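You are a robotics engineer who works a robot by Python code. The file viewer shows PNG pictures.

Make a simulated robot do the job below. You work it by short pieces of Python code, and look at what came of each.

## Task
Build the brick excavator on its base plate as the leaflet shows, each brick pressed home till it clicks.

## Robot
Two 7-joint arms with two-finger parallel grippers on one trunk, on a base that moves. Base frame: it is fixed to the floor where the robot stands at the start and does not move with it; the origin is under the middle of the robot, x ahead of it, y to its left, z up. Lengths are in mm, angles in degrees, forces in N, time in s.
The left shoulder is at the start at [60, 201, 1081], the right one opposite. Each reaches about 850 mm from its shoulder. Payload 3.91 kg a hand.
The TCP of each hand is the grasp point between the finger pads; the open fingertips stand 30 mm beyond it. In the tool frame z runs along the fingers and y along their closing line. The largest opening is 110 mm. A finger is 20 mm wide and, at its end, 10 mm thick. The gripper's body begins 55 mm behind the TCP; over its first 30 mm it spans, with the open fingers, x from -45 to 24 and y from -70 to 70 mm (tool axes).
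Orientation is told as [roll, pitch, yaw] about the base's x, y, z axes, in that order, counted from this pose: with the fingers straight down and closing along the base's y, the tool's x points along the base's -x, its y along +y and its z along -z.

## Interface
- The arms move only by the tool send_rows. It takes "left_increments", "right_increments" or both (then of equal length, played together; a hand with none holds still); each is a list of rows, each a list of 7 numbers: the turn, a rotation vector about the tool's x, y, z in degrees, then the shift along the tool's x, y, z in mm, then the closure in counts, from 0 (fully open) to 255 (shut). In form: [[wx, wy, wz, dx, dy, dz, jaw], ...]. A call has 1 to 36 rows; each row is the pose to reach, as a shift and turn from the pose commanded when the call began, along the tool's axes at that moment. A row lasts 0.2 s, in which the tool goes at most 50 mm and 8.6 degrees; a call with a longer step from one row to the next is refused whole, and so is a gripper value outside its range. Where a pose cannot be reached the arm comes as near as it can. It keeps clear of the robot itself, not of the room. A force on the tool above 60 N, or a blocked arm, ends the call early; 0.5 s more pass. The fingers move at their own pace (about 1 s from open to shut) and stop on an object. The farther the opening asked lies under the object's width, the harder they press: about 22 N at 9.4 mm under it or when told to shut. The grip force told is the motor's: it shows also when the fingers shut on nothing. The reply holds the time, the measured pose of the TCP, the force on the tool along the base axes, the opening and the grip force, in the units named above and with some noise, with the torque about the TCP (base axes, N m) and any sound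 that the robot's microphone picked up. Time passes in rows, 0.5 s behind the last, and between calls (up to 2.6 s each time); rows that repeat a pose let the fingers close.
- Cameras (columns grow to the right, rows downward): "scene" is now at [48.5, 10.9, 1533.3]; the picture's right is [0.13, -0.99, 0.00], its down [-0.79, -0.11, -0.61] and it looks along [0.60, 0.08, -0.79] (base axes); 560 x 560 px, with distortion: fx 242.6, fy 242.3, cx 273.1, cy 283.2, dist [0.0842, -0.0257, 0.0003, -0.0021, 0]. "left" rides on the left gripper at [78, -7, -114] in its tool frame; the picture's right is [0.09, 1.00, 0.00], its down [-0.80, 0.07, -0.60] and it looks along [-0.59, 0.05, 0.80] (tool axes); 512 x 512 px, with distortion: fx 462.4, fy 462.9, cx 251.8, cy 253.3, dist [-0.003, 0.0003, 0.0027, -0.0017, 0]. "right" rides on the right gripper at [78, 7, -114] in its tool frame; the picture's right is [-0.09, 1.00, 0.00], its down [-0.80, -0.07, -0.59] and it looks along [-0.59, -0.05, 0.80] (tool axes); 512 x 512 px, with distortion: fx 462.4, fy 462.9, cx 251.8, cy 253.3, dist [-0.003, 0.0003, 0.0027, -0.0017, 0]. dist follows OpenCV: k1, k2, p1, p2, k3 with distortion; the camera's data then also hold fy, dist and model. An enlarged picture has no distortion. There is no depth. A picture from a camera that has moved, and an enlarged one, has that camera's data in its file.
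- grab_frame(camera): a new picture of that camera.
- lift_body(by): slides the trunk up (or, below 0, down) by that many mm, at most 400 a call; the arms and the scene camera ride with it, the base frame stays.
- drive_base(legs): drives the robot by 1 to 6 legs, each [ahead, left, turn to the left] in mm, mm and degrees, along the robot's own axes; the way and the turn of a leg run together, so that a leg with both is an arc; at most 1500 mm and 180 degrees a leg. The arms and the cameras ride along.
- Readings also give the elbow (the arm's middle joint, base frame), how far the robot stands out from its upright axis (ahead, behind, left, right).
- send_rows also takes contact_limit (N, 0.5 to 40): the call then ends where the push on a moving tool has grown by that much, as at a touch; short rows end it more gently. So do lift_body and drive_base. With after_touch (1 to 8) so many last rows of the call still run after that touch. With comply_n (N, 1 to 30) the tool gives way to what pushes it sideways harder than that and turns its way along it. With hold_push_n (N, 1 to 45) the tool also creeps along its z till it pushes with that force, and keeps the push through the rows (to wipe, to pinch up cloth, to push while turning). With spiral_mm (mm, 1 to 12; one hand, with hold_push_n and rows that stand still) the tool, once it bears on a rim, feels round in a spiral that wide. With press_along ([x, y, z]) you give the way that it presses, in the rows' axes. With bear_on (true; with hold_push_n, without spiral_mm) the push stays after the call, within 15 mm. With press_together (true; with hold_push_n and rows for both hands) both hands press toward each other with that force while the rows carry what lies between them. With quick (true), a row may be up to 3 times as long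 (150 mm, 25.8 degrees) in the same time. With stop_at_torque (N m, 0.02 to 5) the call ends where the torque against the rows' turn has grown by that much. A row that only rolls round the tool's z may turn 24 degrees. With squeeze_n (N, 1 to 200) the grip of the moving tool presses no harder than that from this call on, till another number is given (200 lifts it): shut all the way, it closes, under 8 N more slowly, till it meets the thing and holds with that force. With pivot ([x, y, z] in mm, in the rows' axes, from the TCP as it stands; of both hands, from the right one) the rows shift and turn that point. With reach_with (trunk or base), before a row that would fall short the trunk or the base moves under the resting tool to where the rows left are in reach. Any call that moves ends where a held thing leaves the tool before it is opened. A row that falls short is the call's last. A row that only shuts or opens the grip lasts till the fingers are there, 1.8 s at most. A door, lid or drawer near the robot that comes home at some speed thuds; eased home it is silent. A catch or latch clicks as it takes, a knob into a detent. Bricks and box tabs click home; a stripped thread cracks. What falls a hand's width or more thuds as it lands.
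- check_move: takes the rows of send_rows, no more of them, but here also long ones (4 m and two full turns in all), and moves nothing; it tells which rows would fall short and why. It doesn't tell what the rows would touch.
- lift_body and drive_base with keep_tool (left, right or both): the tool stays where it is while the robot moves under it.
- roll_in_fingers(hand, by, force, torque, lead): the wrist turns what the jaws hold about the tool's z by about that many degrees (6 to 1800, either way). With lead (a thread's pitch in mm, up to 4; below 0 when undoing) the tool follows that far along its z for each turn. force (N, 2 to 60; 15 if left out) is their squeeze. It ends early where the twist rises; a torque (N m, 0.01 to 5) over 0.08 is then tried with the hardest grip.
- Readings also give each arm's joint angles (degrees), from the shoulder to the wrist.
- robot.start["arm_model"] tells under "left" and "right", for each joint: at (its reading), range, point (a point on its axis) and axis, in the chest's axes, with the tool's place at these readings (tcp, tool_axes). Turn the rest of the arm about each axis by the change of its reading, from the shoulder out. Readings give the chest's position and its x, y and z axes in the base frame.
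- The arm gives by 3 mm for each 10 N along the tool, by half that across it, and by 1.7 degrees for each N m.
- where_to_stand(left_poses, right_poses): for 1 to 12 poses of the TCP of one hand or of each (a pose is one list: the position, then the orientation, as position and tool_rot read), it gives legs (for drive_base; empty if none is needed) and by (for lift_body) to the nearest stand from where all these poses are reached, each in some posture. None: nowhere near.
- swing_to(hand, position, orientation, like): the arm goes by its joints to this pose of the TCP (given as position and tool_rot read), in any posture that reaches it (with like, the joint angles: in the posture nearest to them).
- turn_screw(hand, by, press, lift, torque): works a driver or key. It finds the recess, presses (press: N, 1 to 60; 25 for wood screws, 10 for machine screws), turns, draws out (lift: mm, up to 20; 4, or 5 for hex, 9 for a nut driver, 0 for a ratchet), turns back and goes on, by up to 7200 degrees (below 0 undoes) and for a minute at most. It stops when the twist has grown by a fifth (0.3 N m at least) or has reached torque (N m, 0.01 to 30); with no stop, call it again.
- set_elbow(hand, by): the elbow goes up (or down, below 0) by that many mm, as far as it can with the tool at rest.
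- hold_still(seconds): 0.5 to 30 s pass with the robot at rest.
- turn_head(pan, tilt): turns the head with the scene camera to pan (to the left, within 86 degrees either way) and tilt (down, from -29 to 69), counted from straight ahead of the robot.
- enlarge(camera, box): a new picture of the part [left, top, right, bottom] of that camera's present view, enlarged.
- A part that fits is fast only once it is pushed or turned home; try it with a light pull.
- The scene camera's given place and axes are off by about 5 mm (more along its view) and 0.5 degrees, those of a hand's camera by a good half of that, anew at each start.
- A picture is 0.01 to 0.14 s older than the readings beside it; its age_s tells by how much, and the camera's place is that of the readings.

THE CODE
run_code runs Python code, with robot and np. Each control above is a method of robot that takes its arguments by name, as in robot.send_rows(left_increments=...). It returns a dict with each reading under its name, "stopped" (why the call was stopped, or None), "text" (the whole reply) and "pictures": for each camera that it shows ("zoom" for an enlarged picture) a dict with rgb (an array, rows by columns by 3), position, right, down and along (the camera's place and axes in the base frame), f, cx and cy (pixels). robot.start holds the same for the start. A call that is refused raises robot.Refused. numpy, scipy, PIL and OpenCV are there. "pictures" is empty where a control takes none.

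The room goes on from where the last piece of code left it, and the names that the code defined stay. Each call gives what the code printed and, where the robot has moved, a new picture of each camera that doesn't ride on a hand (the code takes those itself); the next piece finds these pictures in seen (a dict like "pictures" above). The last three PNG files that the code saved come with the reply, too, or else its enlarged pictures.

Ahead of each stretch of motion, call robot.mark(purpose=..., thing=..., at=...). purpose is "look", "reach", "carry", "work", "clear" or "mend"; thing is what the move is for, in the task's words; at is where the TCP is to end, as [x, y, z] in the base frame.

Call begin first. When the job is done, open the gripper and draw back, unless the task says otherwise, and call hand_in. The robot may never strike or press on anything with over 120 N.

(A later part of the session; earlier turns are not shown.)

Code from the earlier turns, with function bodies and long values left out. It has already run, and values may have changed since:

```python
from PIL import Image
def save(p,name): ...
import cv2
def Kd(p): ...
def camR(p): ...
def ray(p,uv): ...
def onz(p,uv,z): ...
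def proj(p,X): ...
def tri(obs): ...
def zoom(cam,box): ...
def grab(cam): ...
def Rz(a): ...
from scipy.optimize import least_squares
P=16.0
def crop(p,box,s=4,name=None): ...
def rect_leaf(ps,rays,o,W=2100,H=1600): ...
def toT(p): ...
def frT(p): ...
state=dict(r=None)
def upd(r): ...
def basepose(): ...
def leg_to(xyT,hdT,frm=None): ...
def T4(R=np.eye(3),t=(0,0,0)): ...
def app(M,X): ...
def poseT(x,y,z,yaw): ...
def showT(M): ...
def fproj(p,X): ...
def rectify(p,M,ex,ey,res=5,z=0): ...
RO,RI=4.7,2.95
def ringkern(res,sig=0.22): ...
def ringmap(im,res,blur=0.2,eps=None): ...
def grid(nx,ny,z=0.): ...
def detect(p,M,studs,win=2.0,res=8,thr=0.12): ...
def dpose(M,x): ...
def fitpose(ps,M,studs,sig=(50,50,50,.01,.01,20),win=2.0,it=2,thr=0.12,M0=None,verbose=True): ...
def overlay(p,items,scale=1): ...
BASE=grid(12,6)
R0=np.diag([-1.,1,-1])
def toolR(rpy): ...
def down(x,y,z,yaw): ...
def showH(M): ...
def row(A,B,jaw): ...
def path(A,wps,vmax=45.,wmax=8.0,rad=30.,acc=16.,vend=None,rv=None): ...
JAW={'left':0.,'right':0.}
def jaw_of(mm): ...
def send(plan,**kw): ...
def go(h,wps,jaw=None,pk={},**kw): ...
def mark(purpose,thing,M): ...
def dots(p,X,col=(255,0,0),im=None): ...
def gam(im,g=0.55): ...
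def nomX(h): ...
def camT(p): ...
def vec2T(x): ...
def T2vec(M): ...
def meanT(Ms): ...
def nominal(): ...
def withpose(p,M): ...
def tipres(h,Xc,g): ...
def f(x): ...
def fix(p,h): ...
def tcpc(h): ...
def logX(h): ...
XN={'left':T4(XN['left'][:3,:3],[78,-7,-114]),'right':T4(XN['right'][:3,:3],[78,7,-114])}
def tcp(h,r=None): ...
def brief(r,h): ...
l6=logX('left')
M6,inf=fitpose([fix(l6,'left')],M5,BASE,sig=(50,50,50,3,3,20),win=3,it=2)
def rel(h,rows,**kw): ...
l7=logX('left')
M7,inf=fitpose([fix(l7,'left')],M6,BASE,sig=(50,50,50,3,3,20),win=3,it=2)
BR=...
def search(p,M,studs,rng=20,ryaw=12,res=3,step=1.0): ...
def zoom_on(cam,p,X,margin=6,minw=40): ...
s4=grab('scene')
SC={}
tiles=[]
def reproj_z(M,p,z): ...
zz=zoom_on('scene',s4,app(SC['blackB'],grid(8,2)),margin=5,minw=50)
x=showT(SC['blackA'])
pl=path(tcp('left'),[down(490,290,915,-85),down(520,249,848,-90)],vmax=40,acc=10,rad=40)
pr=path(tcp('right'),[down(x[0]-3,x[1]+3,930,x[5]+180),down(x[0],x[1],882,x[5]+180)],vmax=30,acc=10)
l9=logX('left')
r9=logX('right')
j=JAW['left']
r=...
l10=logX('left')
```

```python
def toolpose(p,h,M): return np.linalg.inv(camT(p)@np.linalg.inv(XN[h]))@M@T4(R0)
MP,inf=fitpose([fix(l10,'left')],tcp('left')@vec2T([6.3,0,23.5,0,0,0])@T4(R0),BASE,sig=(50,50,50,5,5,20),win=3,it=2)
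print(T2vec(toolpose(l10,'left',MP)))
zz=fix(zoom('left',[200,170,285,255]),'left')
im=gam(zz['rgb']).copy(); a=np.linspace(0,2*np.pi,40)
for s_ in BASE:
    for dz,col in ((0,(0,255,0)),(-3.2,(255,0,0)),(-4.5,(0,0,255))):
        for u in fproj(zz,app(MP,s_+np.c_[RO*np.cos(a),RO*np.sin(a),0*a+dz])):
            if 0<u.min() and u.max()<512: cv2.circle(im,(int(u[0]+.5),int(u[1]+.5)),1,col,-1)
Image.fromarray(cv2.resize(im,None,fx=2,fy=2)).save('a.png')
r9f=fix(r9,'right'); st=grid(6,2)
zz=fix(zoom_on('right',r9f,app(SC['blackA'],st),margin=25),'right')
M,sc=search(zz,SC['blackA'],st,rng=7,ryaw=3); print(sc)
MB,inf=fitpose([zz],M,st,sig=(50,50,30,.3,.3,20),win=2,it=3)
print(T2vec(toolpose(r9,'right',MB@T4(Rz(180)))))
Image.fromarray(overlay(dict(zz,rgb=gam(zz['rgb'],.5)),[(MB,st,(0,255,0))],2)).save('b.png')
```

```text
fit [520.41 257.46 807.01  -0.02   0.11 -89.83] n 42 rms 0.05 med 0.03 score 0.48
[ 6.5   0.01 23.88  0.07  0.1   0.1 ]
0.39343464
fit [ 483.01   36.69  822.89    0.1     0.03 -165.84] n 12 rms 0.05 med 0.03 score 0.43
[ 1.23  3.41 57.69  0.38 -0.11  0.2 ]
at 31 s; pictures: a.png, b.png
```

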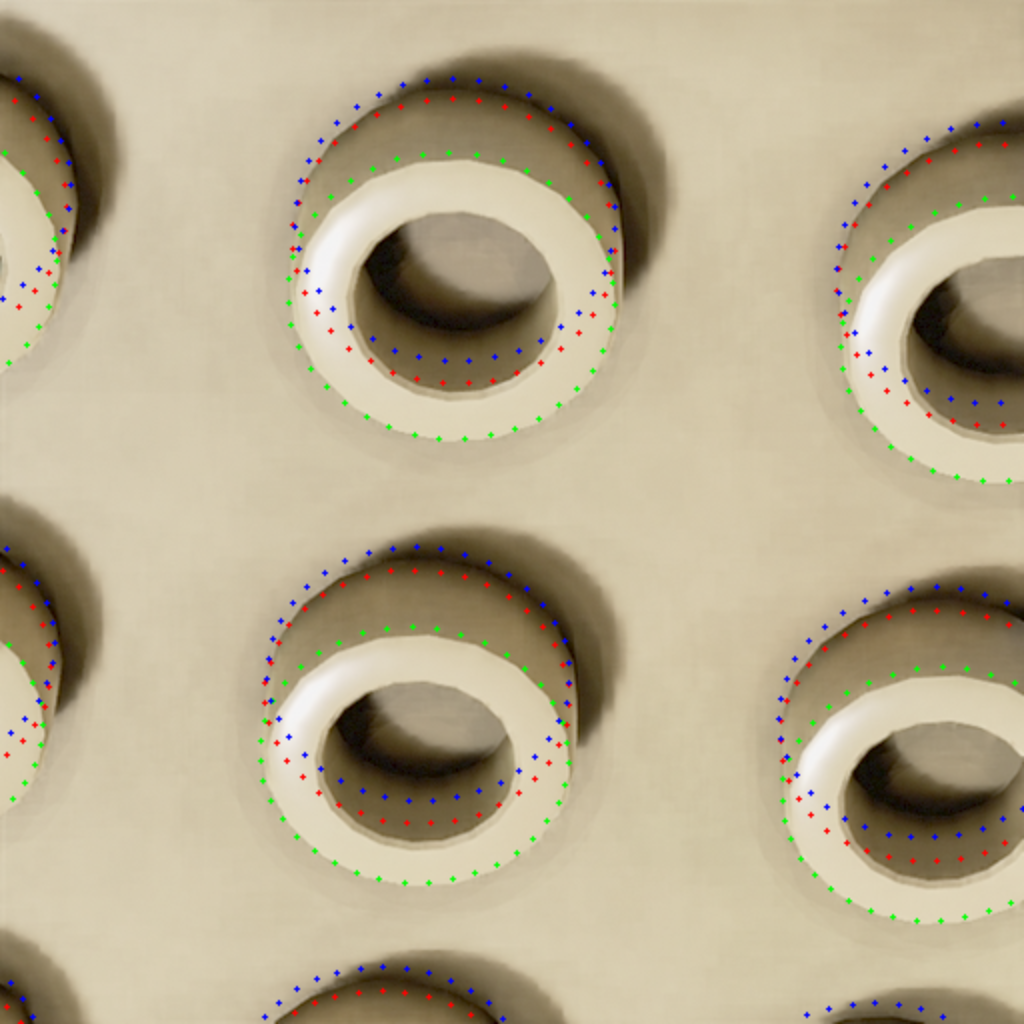

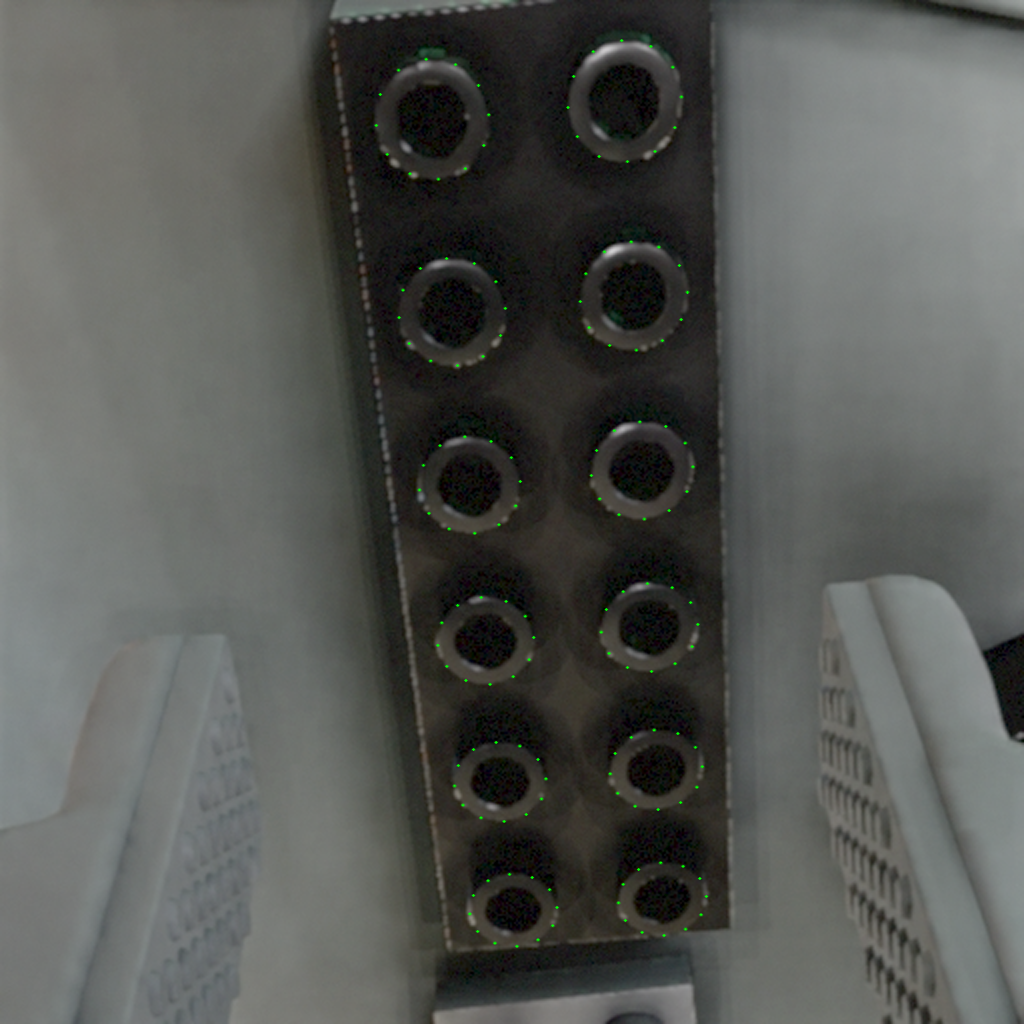

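```python
SH=3.7
def f(x):
    g=x[12:15]; o=[]
    for i,h in enumerate(('left','right')):
        o+=[tipres(h,XN[h]@vec2T(x[6*i:6*i+6]),g)/0.15,x[6*i:6*i+6]/[3,3,5,.2,.2,.2]]
    return np.concatenate(o+[(g-[10,55.85,29.8])/[1,.02,.02]])
s=least_squares(f,np.r_[np.zeros(12),10,55.85,29.8]); print(s.x)
E={'left':vec2T(s.x[:6]),'right':vec2T(s.x[6:12])}
M6,inf=fitpose([fix(l6,'left')],M6,BASE,sig=(50,50,50,3,3,20),win=3,it=3); print(T2vec(toolpose(l6,'left',M6)))
M7,inf=fitpose([fix(l7,'left')],M7,BASE,sig=(50,50,50,3,3,20),win=3,it=3); print(T2vec(toolpose(l7,'left',M7)))
MP,inf=fitpose([fix(l10,'left')],MP,BASE,sig=(50,50,50,3,3,20),win=3,it=3)
zz=fix(zoom_on('right',r9f,app(SC['blackA'],st),margin=25),'right')
MB,inf=fitpose([zz],MB,st,sig=(50,50,30,.3,.3,20),win=3,it=3)
print(T2vec(toolpose(r9,'right',MB@T4(Rz(180)))))
```

```text
[-3.06  2.26 -5.06 -0.03 -0.01 -0.11 -2.17 -0.16 -4.78  0.02 -0.02  0.11  9.59 55.85 29.8 ]
fit [907.5  820.59 809.05   0.06  -0.1  -95.16] n 36 rms 0.03 med 0.02 score 0.59
[ 6.71 -0.12 19.67 -0.05 -0.01  0.07]
fit [906.61 819.15 809.14   0.04  -0.08 -95.21] n 36 rms 0.02 med 0.02 score 0.59
[ 7.67 -0.27 20.72 -0.15 -0.01  0.08]
fit [520.18 258.81 809.82   0.08   0.19 -89.79] n 42 rms 0.05 med 0.03 score 0.48
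fit [ 481.65   36.43  825.68    0.17    0.09 -165.81] n 12 rms 0.05 med 0.03 score 0.43
[ 2.61  3.5  54.91  0.44 -0.16  0.17]
at 31 s; pictures: 152_zoom.png
```

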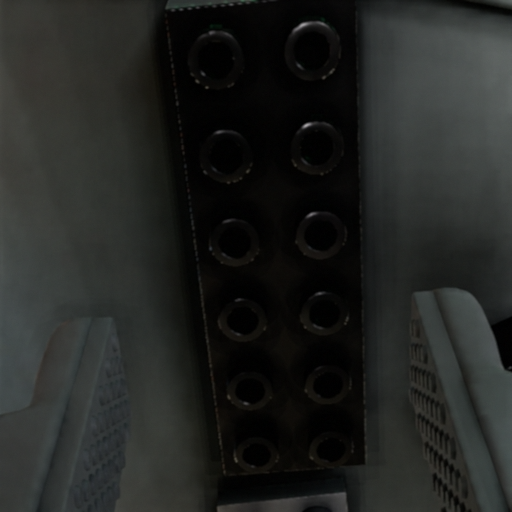

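```python
def level(M):
    x=showT(M); return poseT(x[0],x[1],x[2],x[5])
x=showH(tcp('left'))
pl=path(tcp('left'),[down(x[0],x[1],880,x[5]),down(340,520,980,-35)],vmax=45,acc=14,rad=30)
xb=showT(MB); G=down(xb[0],xb[1],xb[2]+12.6,xb[5]+180)
pr=path(tcp('right'),[down(xb[0],xb[1],xb[2]+38,xb[5]+180),G],vmax=15,acc=7)
print(len(pl),len(pr))
mark('reach','black 2x6 brick',G)
r=send({'left':(pl,0),'right':(pr,jaw_of(48))})
def look_held(h,M,st,sig=(50,50,30,3,3,20),win=3,margin=25,name=None,extra=[]):
    p=grab(h); pf=fix(p,h); zz=fix(zoom_on(h,pf,app(M,st),margin=margin),h)
    M,inf=fitpose([zz],M,st,sig=sig,win=win,it=3)
    if name: Image.fromarray(np.hstack([gam(p['rgb'],.7),overlay(dict(zz,rgb=gam(zz['rgb'],.6)),[(M,st,(0,255,0))]+extra)])).save(name)
    return M,p,zz,inf
M,p,zz,inf=look_held('right',MB,st,name='a.png')
print(T2vec(toolpose(p,'right',M@T4(Rz(180)))))
```

```text
12 5
left t 33.6 [339.42 520.92 980.87   0.08  -0.05 -35.2 ] F [1.04 0.44 0.4 ] M [0. 0. 0.] open 109.7 grip 0.0 q [10.4, 28.3, 4.7, 93.7, -26.2, 58.4, -57.0] stopped: None {}
right t 33.6 [481.32  35.99 839.73   0.3    0.1   14.45] F [-0.19  0.07 -0.8 ] M [ 0.    0.   -0.01] open 48.0 grip 0.1 q [-10.9, 39.9, -14.5, 123.1, -31.7, 20.5, 44.4] stopped: None {}
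fit [ 481.3    35.19  826.74    0.18   -0.03 -165.76] n 12 rms 0.02 med 0.02 score 0.39
[ 0.2  -0.84 12.99  0.48 -0.07  0.21]
at 34 s; pictures: scene, a.png
```

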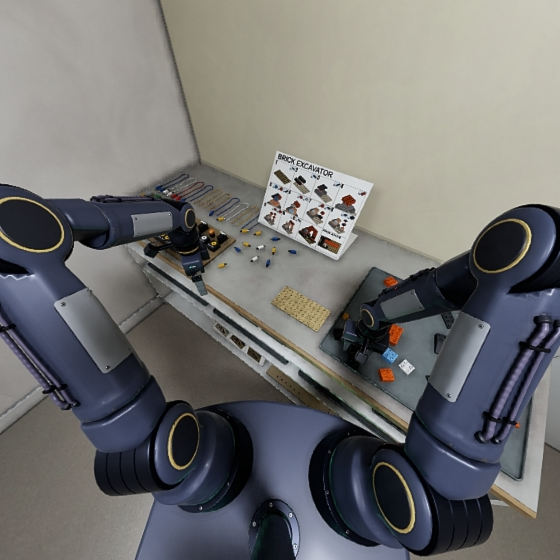

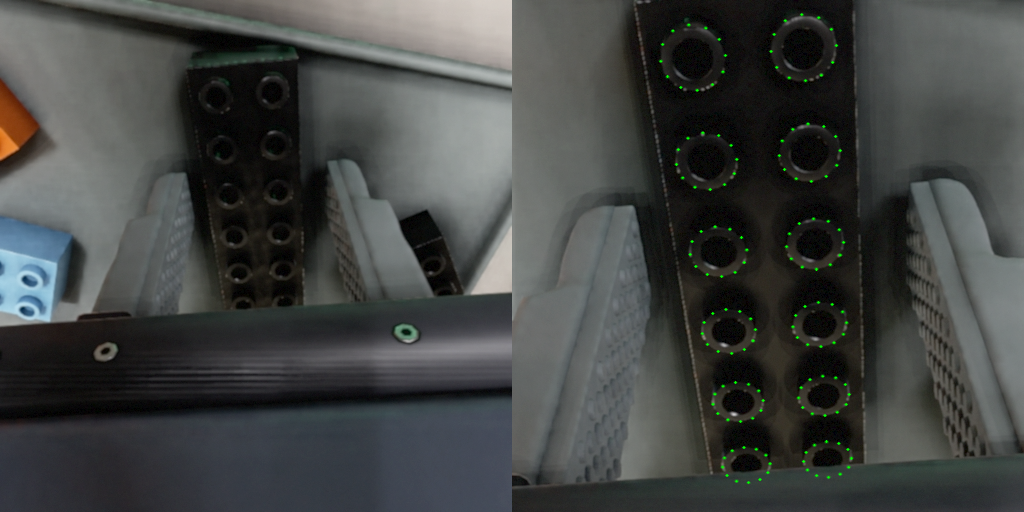

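```python
HB,HP=19.2,6.4
# model: name -> (col,row centre of the studs, top height over the plate's top, studs along col, studs along row, body box c0,c1,r0,r1, height)
def part(c0,c1,r0,r1,zb,h,sc=None,sr=None):
    sc=sc or (c0,c1); sr=sr or (r0,r1)
    st=np.array([((c-5.5)*P,(r_-2.5)*P,zb+h) for c in range(sc[0],sc[1]+1) for r_ in range(sr[0],sr[1]+1)])
    lo=np.array([(c0-6)*P,(r0-3)*P,zb-SH]); hi=np.array([(c1-5)*P,(r1-2)*P,zb+h-SH])
    return dict(studs=st,lo=lo,hi=hi,h=h,zb=zb,c=st.mean(0))
z1=HB; z2=z1+HP; z3=z2+HB; z4=z3+HB; z5=z4+HB; z6=z5+HB
MODEL={'base':part(0,11,0,5,-HP,HP),
 'trackF':part(0,5,4,5,0,HB),'trackN':part(0,5,0,1,0,HB),
 'deck1':part(1,2,0,5,z1,HP),'deck2':part(3,4,0,5,z1,HP),
 'body1':part(1,2,1,4,z2,HB),'body2':part(3,4,1,4,z2,HB),
 'blue':part(3,4,1,2,z3,HB),'ocab':part(3,4,3,4,z3,HB),'bslope':part(1,2,1,4,z3,HB,sc=(2,2)),
 'white':part(3,4,1,2,z4,HP),'boom1':part(3,5,3,4,z4,HB),
 'gslope':part(7,10,3,4,0,HB,sc=(9,10)),'t1':part(9,10,3,4,HB,HB),'t2':part(9,10,3,4,2*HB,HB),'t3':part(9,10,3,4,3*HB,HP),
 'boom2':part(4,6,3,4,z5,HB),'t4':part(9,10,3,4,3*HB+HP,HB),'t5':part(9,10,3,4,4*HB+HP,HB),
 'round':part(3,3,1,1,z4+HP,HB),'boom3':part(5,10,3,4,z6,HB)}
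PLACED=['base']
def hits(o,X,M,lo,hi):
    Mi=np.linalg.inv(M); a=app(Mi,o); d=app(Mi,X)-a; d=np.where(np.abs(d)<1e-9,1e-9,d)
    t1=(lo-a)/d; t2=(hi-a)/d; tn=np.minimum(t1,t2).max(-1); tf=np.maximum(t1,t2).min(-1)
    return (tn<tf)&(tn<0.999)&(tf>0)
def visible(p,h,M,studs,boxes):
    a=np.linspace(0,2*np.pi,9)[:-1]; ring=np.c_[np.cos(a),np.sin(a),0*a]*RO
    X=app(M,(studs[:,None]+ring[None]).reshape(-1,3)); o=np.array(p['position']); bad=np.zeros(len(X),bool)
    boxes=list(boxes)
    if h:
        T=camT(p)@np.linalg.inv(XN[h]@E[h]); w=state['r'][h+'_opening']/2
        boxes+=[(T,[-10.5,w,-60],[10.5,w+10,30]),(T,[-10.5,-w-10,-60],[10.5,-w,30]),(T,[-11,w,-60],[11,w+16,6]),(T,[-11,-w-16,-60],[11,-w,6])]
        Xt=app(np.linalg.inv(T),X); ct=(XN[h]@E[h])[:3,3]
        bad|=(ct[0]-Xt[:,0])/(Xt[:,2]-ct[2])>0.895
    for Mb,lo,hi in boxes: bad|=hits(o,X,Mb,np.array(lo),np.array(hi))
    u=fproj(p,X); N=p['rgb'].shape[0]; bad|=(u.min(1)<2)|(u.max(1)>N-3)
    return bad.reshape(len(studs),-1).sum(1)==0
def model_studs(names=None): return np.vstack([MODEL[k]['studs'] for k in (names or PLACED)])
def model_boxes(Mp): return [(Mp,MODEL[k]['lo'],MODEL[k]['hi']) for k in PLACED if k!='base']
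def zoomset(h,pf,X,w=170):
    "a few enlarged pictures that cover the points X"
    u=fproj(pf,X); left=np.ones(len(u),bool); out=[]; N=pf['rgb'].shape[0]; m=22 if h!='scene' else 4
    while left.any() and len(out)<7:
        best=None
        for a in u[left]:
            for b in u[left]:
                l=np.clip([a[0]-m,b[1]-m],0,N-w); ins=((u>=l+m-1)|(l<=0)).all(1)&((u<=l+w-m)|(l>=N-w)).all(1)&left
                if best is None or ins.sum()>best[0].sum(): best=(ins,l)
        if not best[0].any(): break
        left&=~best[0]; l=np.round(best[1]); z=zoom(h,[l[0],l[1],l[0]+w,l[1]+w]); out.append(fix(z,h) if h!='scene' else z)
    return out
def see_model(h,Mp,boxes=[],win=3,sig=(50,50,50,1,1,20),names=None):
    p=grab(h); pf=fix(p,h); S=model_studs(names); v=visible(pf,h,Mp,S,model_boxes(Mp)+boxes); S=S[v]
    zs=zoomset(h,pf,app(Mp,S))
    M,inf=fitpose(zs,Mp,S,sig=sig,win=win,it=2)
    return M,S,pf,inf
HELD={}
def target_tool(Mp,name,yawoff,dz=0,held=None):
    "tool pose that puts the held part on its place (dz above it)"
    B=Mp@T4(Rz(yawoff),MODEL[name]['c']+[0,0,dz]); return B@np.linalg.inv(HELD['G'] if held is None else held)
r=rel('right',[[0,0,0,0,0,0,255]])
MH,p,zz,inf=look_held('right',M@T4(Rz(180)),st,name='a.png')
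HELD['G']=np.linalg.inv(tcp('right'))@MH; print(T2vec(HELD['G']@T4(R0)))
```

```text
right t 34.5 [480.33  36.6  841.06  -0.22   0.05  14.5 ] F [ 0.09 -1.11  1.5 ] M [0.   0.09 0.04] open 30.7 grip 21.8 q [-11.6, 40.1, -15.0, 123.1, -31.8, 20.6, 44.9] stopped: None {'left_mean force': [0.07, 0.02, 0.08], 'right_mean force': [0.02, -0.04, 0.78]}
fit [480.63  36.69 827.72  -0.32  -0.17  14.59] n 12 rms 0.04 med 0.03 score 0.35
[-0.32  0.07 13.35  0.1  -0.22 -0.09]
at 35 s; pictures: scene, a.png
```

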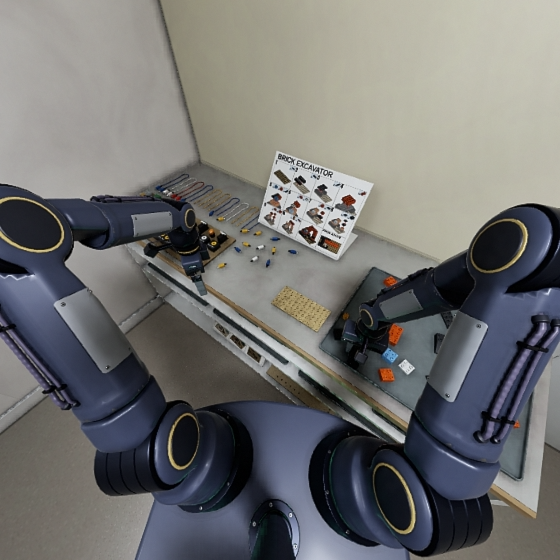

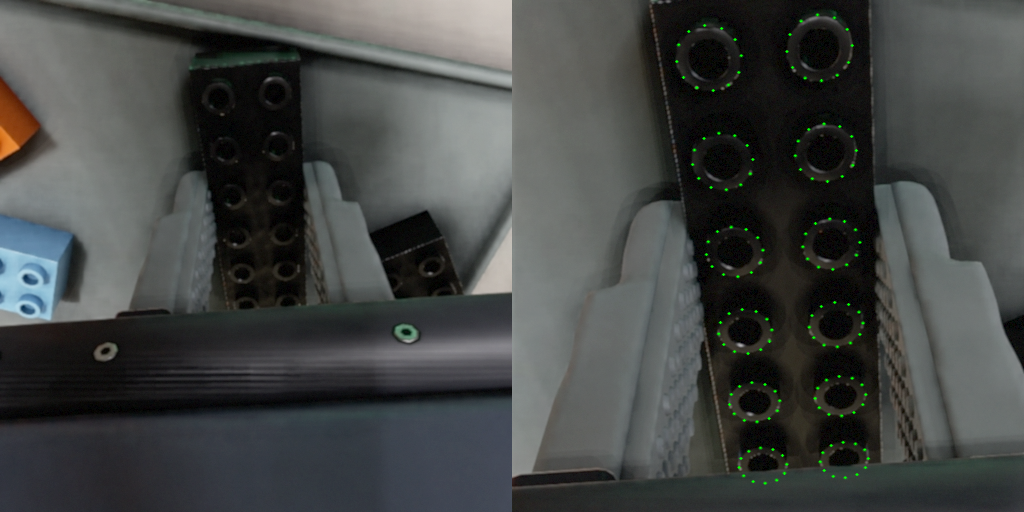

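```python
MP=level(MP)
def up(M,dz): return T4(t=[0,0,dz])@M
def lvl(M):
    x=showH(M); return down(x[0],x[1],x[2],x[5])
Tt=lvl(target_tool(MP,'trackF',180))
print(showH(Tt))
mark('carry','black 2x6 brick',Tt)
A=lvl(tcp('right'))
r=go('right',[up(A,50),up(Tt,50),up(Tt,13)],pk=dict(vmax=45,acc=12,rad=35))
def held_boxes(M,name):
    m=MODEL[name]; return [(M,m['lo']-m['c'],m['hi']-m['c'])]
def hstuds(name): return MODEL[name]['studs']-MODEL[name]['c']
def see_both(name,yawoff,h='right',win=3,pic='a.png',refit=True):
    global MP
    T=tcp(h); MH=T@HELD['G']; p=grab(h); pf=fix(p,h); S=hstuds(name); S=S[visible(pf,h,MH,S,[])]
    if refit:
        zs=zoomset(h,pf,app(MH,S),w=150)
        MH,i1=fitpose(zs,MH,S,sig=(2,2,2,.3,.3,1),win=1.5,verbose=False); HELD['G']=np.linalg.inv(T)@MH
        print('held',T2vec(HELD['G']@T4(R0)),'n',i1['n'],'rms %.3f'%i1['rms'])
    MP,S2,pf,i2=see_model(h,MP,held_boxes(MH,name),win=win)
    err=T2vec(np.linalg.inv(MP@T4(Rz(yawoff),MODEL[name]['c']))@MH)
    print('held part against its place (its own axes):',err)
    if pic: Image.fromarray(overlay(dict(pf,rgb=gam(pf['rgb'],.7)),[(MH,S,(0,255,0)),(MP,S2,(255,0,0))],2)[:680]).save(pic)
    return err
err=see_both('trackF',180,win=5)
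```

```text
[552.09 306.66 842.37   0.     0.    90.12]
right t 38.4 [555.6  306.46 855.45   0.05  -0.04  89.77] F [-0.35 -0.07  0.3 ] M [ 0.03 -0.02  0.01] open 30.7 grip 21.8 q [-13.8, 68.2, 12.1, 66.4, -36.1, 58.5, -18.7] stopped: None {}
held [-0.39  0.11 13.47  0.02 -0.23 -0.14] n 10 rms 0.028
fit [520.59 257.92 810.    -0.05   0.15 -89.98] n 38 rms 0.01 med 0.01 score 0.56
held part against its place (its own axes): [ 1.   -2.89 12.69 -0.02 -0.13 -0.11]
at 38 s; pictures: scene, a.png
```

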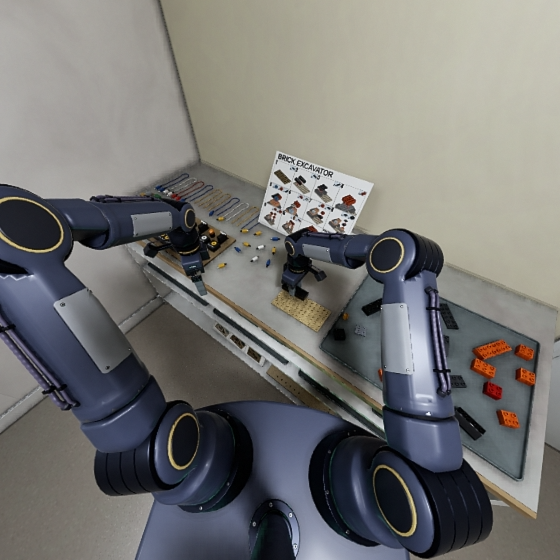

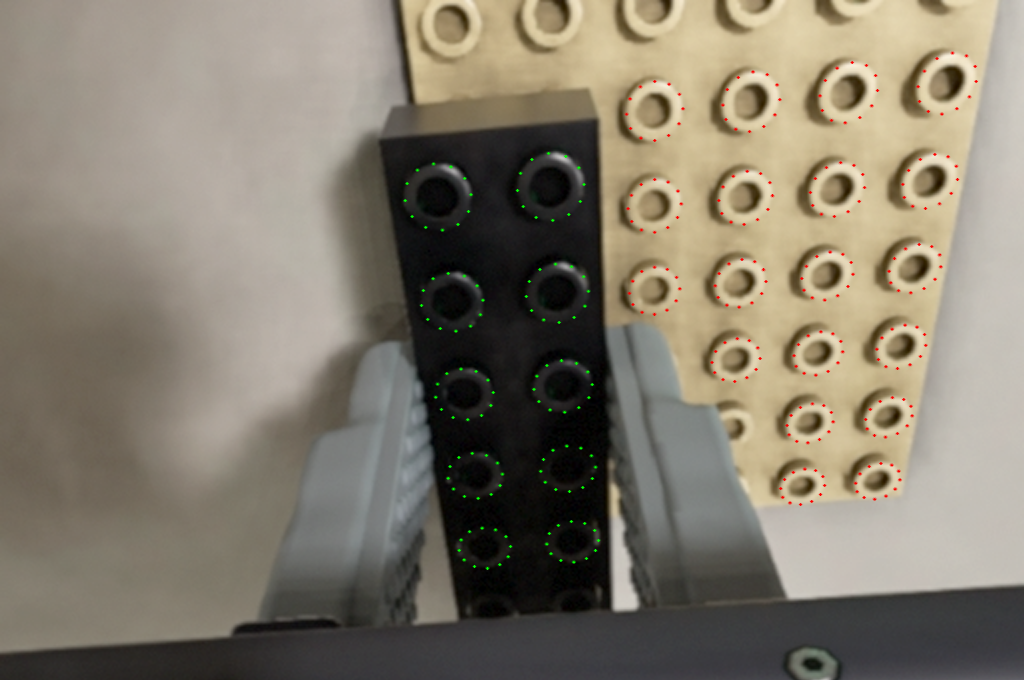

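```python
def correct(name,yawoff,dz,h='right',n=3,**kw):
    A=tcp(h); B=target_tool(MP,name,yawoff,dz); Bm=target_tool(MP,name,yawoff,dz+0.35*max(0,(A[2,3]-B[2,3])))
    return send({h:([Bm,B,B][:n],JAW[h])},**kw)
r=correct('trackF',180,5.2)
err=see_both('trackF',180)
```

```text
right t 39.1 [551.31 306.01 846.88   0.06   0.09  90.23] F [ 0.54 -0.   -0.1 ] M [-0.01 -0.06 -0.01] open 30.7 grip 21.8 q [-13.8, 68.5, 11.9, 67.5, -36.5, 57.3, -18.5] stopped: None {}
held [-0.39  0.1  13.48 -0.07 -0.26 -0.15] n 10 rms 0.033
fit [520.3  259.43 808.27   0.     0.05 -90.02] n 34 rms 0.01 med 0.01 score 0.56
held part against its place (its own axes): [-1.02  1.12  5.88  0.14 -0.13  0.4 ]
at 39 s; pictures: scene, a.png
```

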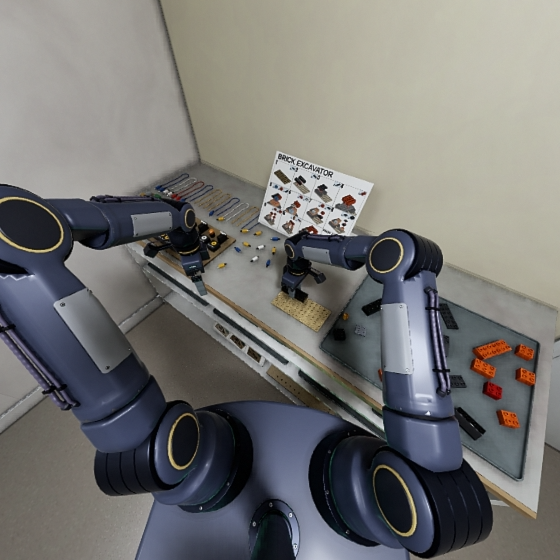

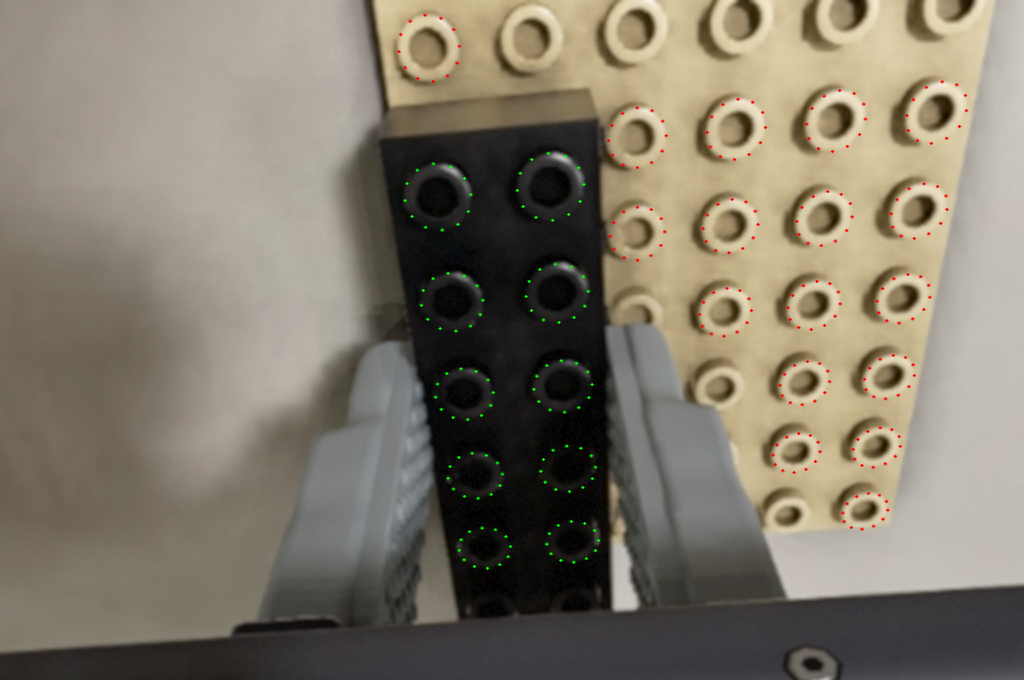

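```python
r=upd(robot.hold_still(seconds=0.5)); brief(r,'right')
err=see_both('trackF',180,pic=None)
```

```text
right t 39.6 [551.33 306.09 846.97   0.06   0.09  90.23] F [-0.33  0.24  0.  ] M [ 0.03 -0.04 -0.01] open 30.7 grip 21.8 q [-13.8, 68.5, 11.9, 67.5, -36.5, 57.3, -18.5] stopped: None {'left_mean force': [0.31, 0.09, 0.18], 'right_mean force': [-0.26, 0.47, -0.15]}
held [-0.41  0.11 13.51 -0.13 -0.28 -0.13] n 10 rms 0.030
fit [520.46 259.48 808.59   0.02   0.07 -90.03] n 36 rms 0.01 med 0.01 score 0.56
held part against its place (its own axes): [-0.96  1.26  5.6   0.22 -0.12  0.39]
at 40 s; pictures: scene, 209_zoom.png, 210_zoom.png, 211_zoom.png
```

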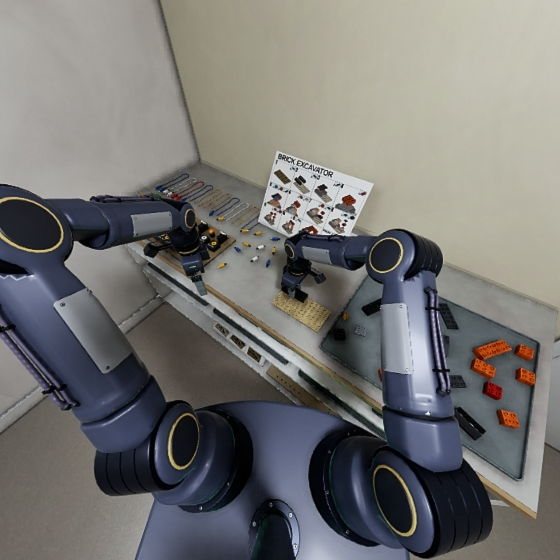

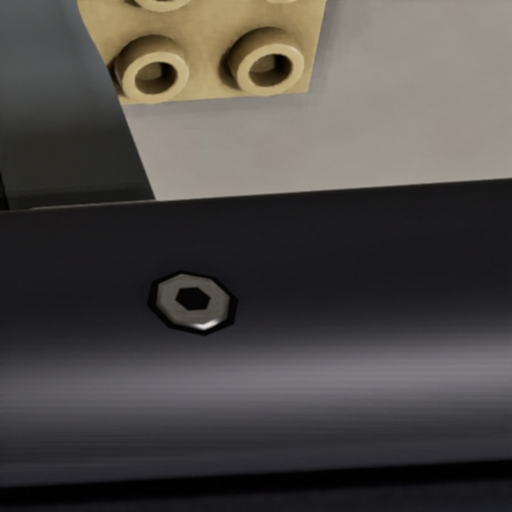

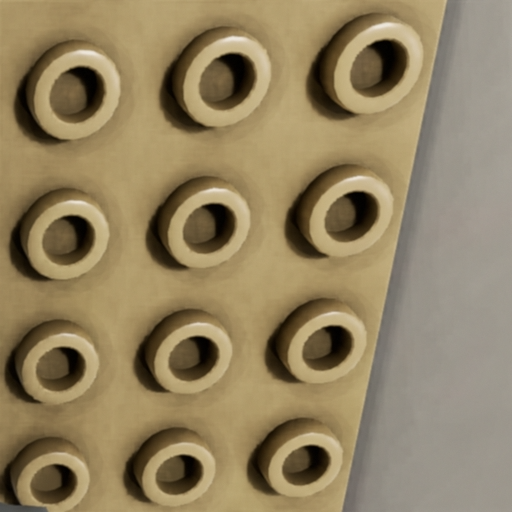

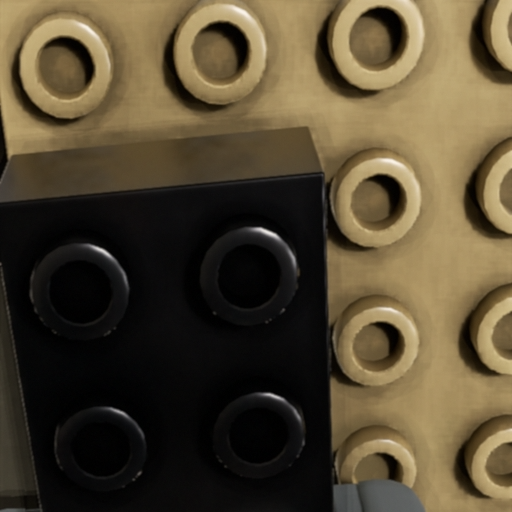

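```python
r=correct('trackF',180,4.5,n=2)
err=see_both('trackF',180)
```

```text
right t 40.3 [552.67 306.68 846.99   0.07   0.08  89.66] F [-0.68  0.71 -0.4 ] M [-0.03 -0.02 -0.02] open 30.7 grip 21.5 q [-13.8, 68.9, 11.8, 66.8, -36.3, 57.5, -18.3] stopped: None {}
held [-0.4   0.1  13.5  -0.18 -0.28 -0.15] n 10 rms 0.030
fit [519.56 259.16 809.27   0.03   0.15 -90.07] n 36 rms 0.01 med 0.01 score 0.56
held part against its place (its own axes): [ 0.   -0.95  4.88  0.27 -0.06 -0.12]
at 40 s; pictures: scene, a.png
```

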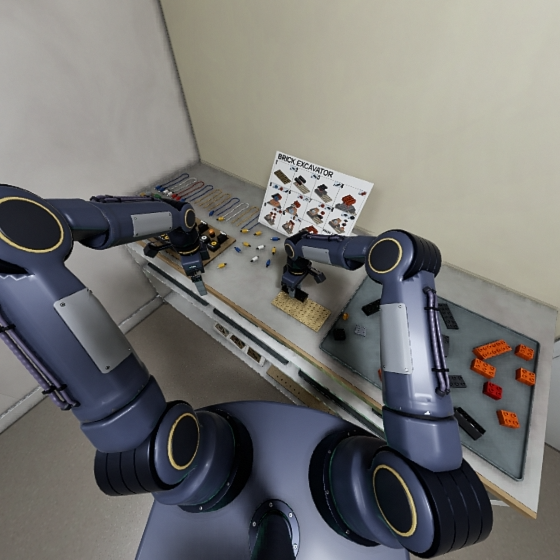

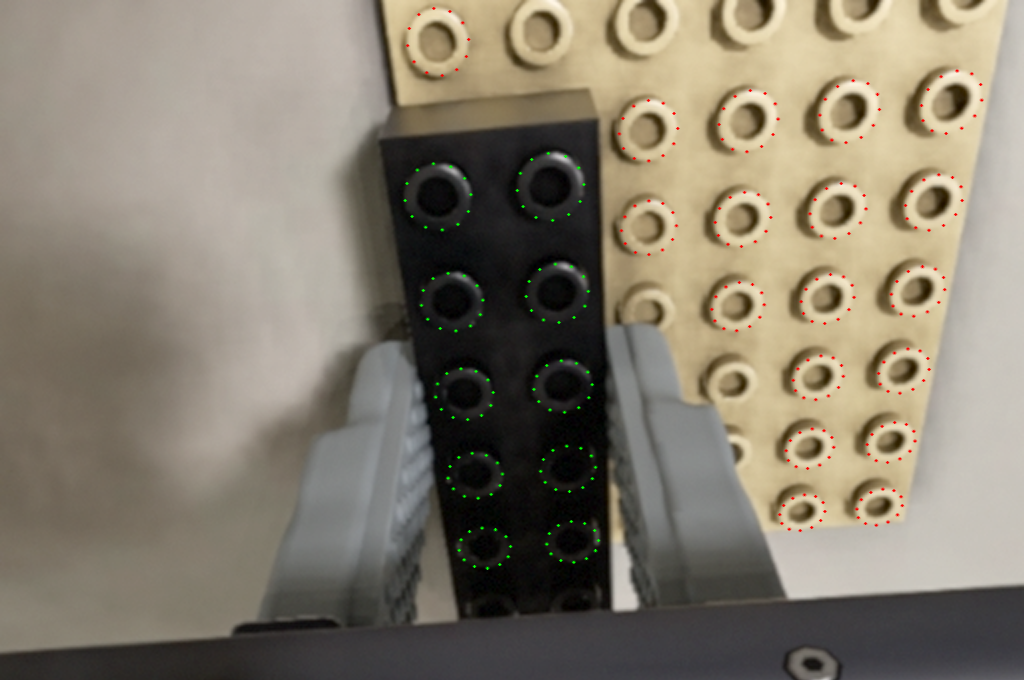

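```python
def base_delta(err,gain=(1,1)): pass
mark('work','black 2x6 brick',Tt)
j=JAW['right']
# tool x = -brick x, tool y = brick y
rows=[[0,0,0,0,0.55,z,j] for z in (0.5,1.2,2,2.8,3.6,4.4,5.2,6,6.8)]
r=rel('right',rows,contact_limit=6)
print(r['text'])
err=see_both('trackF',180)
```

```text
right t 41.9 [552.48 304.41 845.89  -0.01   0.08  89.73] F [ 0.6   0.41 -0.6 ] M [-0.02  0.05 -0.01] open 30.7 grip 22.1 q [-13.8, 68.7, 11.7, 67.2, -36.4, 57.2, -18.2] stopped: stopped in row 6 (right hand): the force on the tool changed by as much as was asked; the commanded pose now lies on the row's line, as far along as the tool got {'stopped in row 6 (right hand)': "the force on the tool changed by as much as was asked; the commanded pose now lies on the row's line, as far along as the tool got"}
clock: 41.9
left_position: [121.5, 611.3, 982.3]
left_tool_rot: [0.1, -0.1, -13.3]
left_ft_force: [-0.2, 0.6, 0.3]
left_moment: [-0.04, -0.02, 0.0]
left_opening: 109.7
left_grip_force: 0.1
left_joint angles: [10.5, 28.2, 4.7, 93.8, -26.2, 58.4, -57.1]
left_elbow: [-73.8, 425.3, 1350.2]
right_position: [398.1, 490.2, 846.7]
right_tool_rot: [0.1, 0.0, 111.8]
right_ft_force: [0.4, 0.6, -0.6]
right_moment: [-0.04, 0.04, -0.01]
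right_opening: 30.7
right_grip_force: 22.1
right_joint angles: [-13.8, 68.7, 11.7, 67.2, -36.4, 57.2, -18.2]
right_elbow: [414.7, 227.7, 1221.7]
right joints allow a turn about the tool's z of: [230.0, -160.0]
trunk travel left (down, up): [-525.0, 65.0]
robot x, y, heading: [45.4, 47.8, 51.4]
stands out: [624.0, 287.0, 397.0, 287.0]
chest position: [50.2, 49.7, 1081.9]
chest axes: [[0.6248, 0.7807, -0.0025], [-0.7807, 0.6248, -0.0008], [0.0009, 0.0024, 1.0]]
head pan, tilt: [7.6, 52.5]
stopped in row 6 (right hand): the force on the tool changed by as much as was asked; the commanded pose now lies on the row's line, as far along as the tool got
held [-0.41  0.1  13.52 -0.21 -0.3  -0.15] n 10 rms 0.029
fit [520.27 256.99 809.35   0.09   0.07 -90.16] n 36 rms 0.01 med 0.01 score 0.56
held part against its place (its own axes): [-0.07 -0.02  3.72  0.29 -0.15  0.03]
at 42 s; pictures: scene, a.png
```

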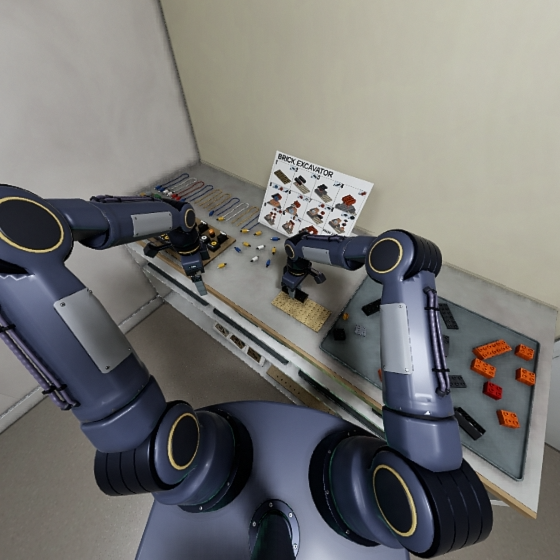

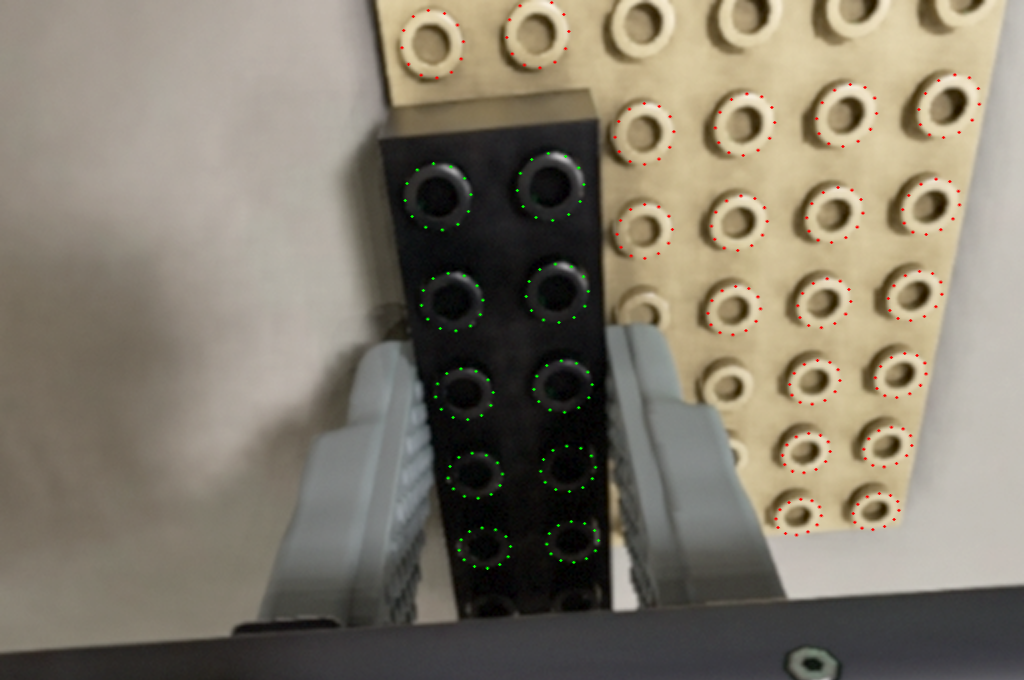

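```python
r=rel('right',[[0,0,0,0,0,0,j]]*5,hold_push_n=25)
print(r['text'])
err=see_both('trackF',180,win=3)
```

```text
right t 43.0 [552.27 304.8  843.86   0.13   0.09  89.71] F [-4.27 -4.96 24.2 ] M [-0.13  0.14  0.09] open 30.8 grip 22.1 q [-13.7, 69.3, 11.7, 66.5, -36.3, 57.4, -18.6] stopped: None {'left_mean force': [0.07, 0.17, -0.33], 'right_mean force': [-1.12, -3.82, 18.23]}
clock: 43.0
left_position: [119.0, 609.4, 981.7]
left_tool_rot: [0.1, -0.1, -13.3]
left_ft_force: [-0.3, -0.1, -0.3]
left_mean force: [0.07, 0.17, -0.33]
left_moment: [0.0, 0.04, 0.03]
left_opening: 109.7
left_grip_force: 0.0
left_joint angles: [10.5, 28.6, 4.7, 93.5, -26.2, 58.4, -57.1]
left_elbow: [-71.7, 424.9, 1349.7]
right_position: [398.9, 490.0, 845.0]
right_tool_rot: [0.0, -0.1, 112.0]
right_ft_force: [-2.1, -6.2, 24.2]
right_mean force: [-1.12, -3.82, 18.23]
right_moment: [-0.17, 0.08, 0.09]
right_opening: 30.8
right_grip_force: 22.1
right_joint angles: [-13.7, 69.3, 11.7, 66.5, -36.3, 57.4, -18.6]
right_elbow: [415.0, 225.0, 1219.5]
right joints allow a turn about the tool's z of: [230.0, -160.0]
trunk travel left (down, up): [-525.0, 65.0]
robot x, y, heading: [45.4, 47.7, 51.4]
stands out: [624.0, 287.0, 397.0, 287.0]
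chest position: [49.5, 46.8, 1081.9]
chest axes: [[0.6249, 0.7807, -0.0005], [-0.7807, 0.6249, -0.0006], [-0.0001, 0.0007, 1.0]]
head pan, tilt: [7.6, 52.5]
held [-0.41  0.13 13.21 -0.19 -0.27 -0.08] n 10 rms 0.030
fit [519.86 257.31 808.3   -0.06   0.01 -90.26] n 34 rms 0.01 med 0.01 score 0.56
held part against its place (its own axes): [ 0.03 -0.02  3.17  0.26 -0.17  0.04]
at 43 s; pictures: scene, a.png
```

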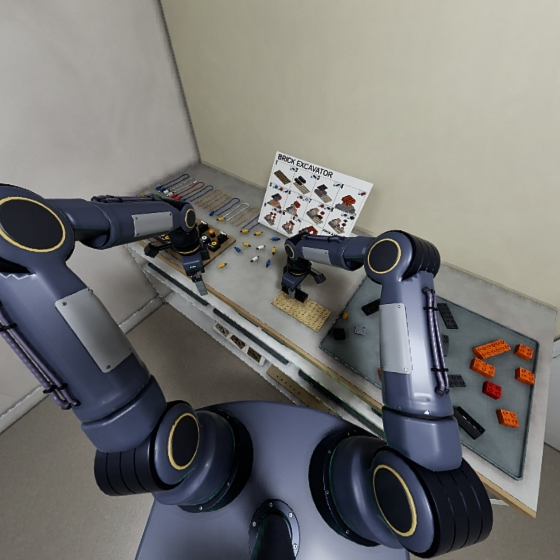

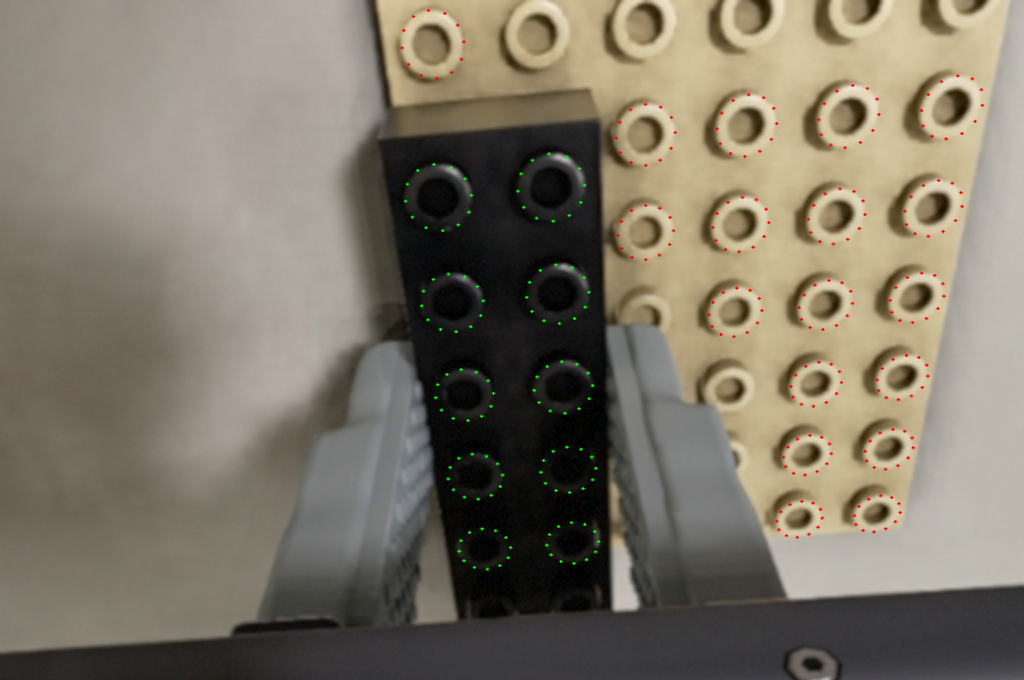

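```python
r=rel('right',[[0,0,0,0,0,0,j]]*5,hold_push_n=40)
print([l for l in r['text'].split('\n') if not l.startswith(('left','right','chest','trunk','robot','stands','head'))])
err=see_both('trackF',180,win=3)
```

```text
right t 44.2 [551.31 305.18 840.53  -0.09   0.06  89.8 ] F [-4.74 -8.01 40.4 ] M [-0.23  0.19  0.03] open 30.8 grip 22.3 q [-13.6, 70.0, 11.5, 66.0, -36.4, 57.1, -18.6] stopped: None {'left_mean force': [0.26, -0.3, -0.17], 'right_mean force': [-1.37, -7.51, 33.69], 'heard': 'click'}
['clock: 44.2', 'heard: click']
held [-0.05  0.13 11.61 -0.19 -0.23 -0.06] n 10 rms 0.025
fit [519.11 257.37 809.42   0.06   0.03 -90.16] n 32 rms 0.01 med 0.00 score 0.56
held part against its place (its own axes): [-0.04  0.02  0.25  0.16 -0.15  0.02]
at 44 s; pictures: scene, a.png
```

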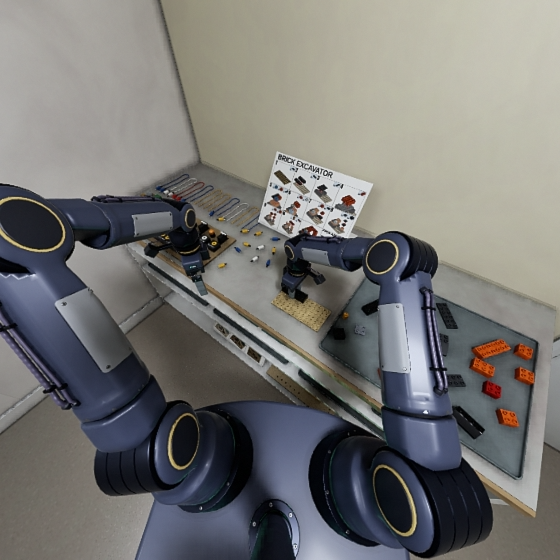

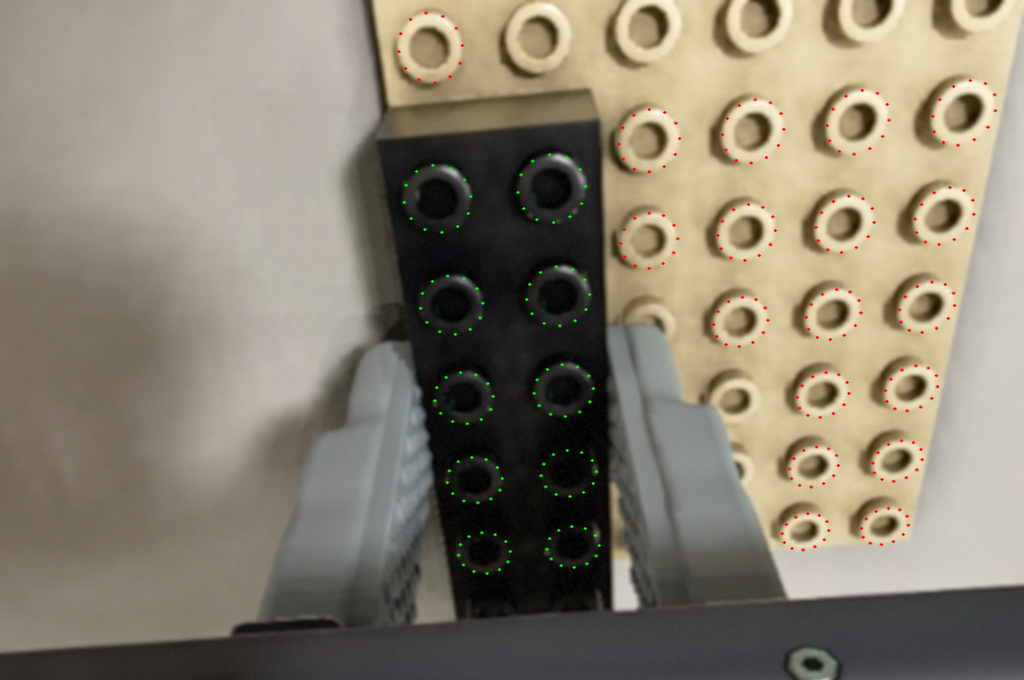

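```python
r=rel('right',[[0,0,0,0,0,-2,j]]*2)
err=see_both('trackF',180,win=3)
```

```text
right t 44.7 [551.36 305.27 840.53  -0.09   0.06  89.79] F [-4.52 -6.91 35.6 ] M [-0.19  0.15  0.08] open 30.8 grip 22.1 q [-13.7, 69.9, 11.5, 66.1, -36.4, 57.0, -18.6] stopped: None {}
held [-0.03  0.13 11.53 -0.17 -0.21 -0.05] n 10 rms 0.030
fit [519.16 257.46 809.47   0.07   0.03 -90.17] n 32 rms 0.01 med 0.01 score 0.56
held part against its place (its own axes): [-0.06  0.03  0.27  0.16 -0.12  0.01]
at 45 s; pictures: scene, a.png
```

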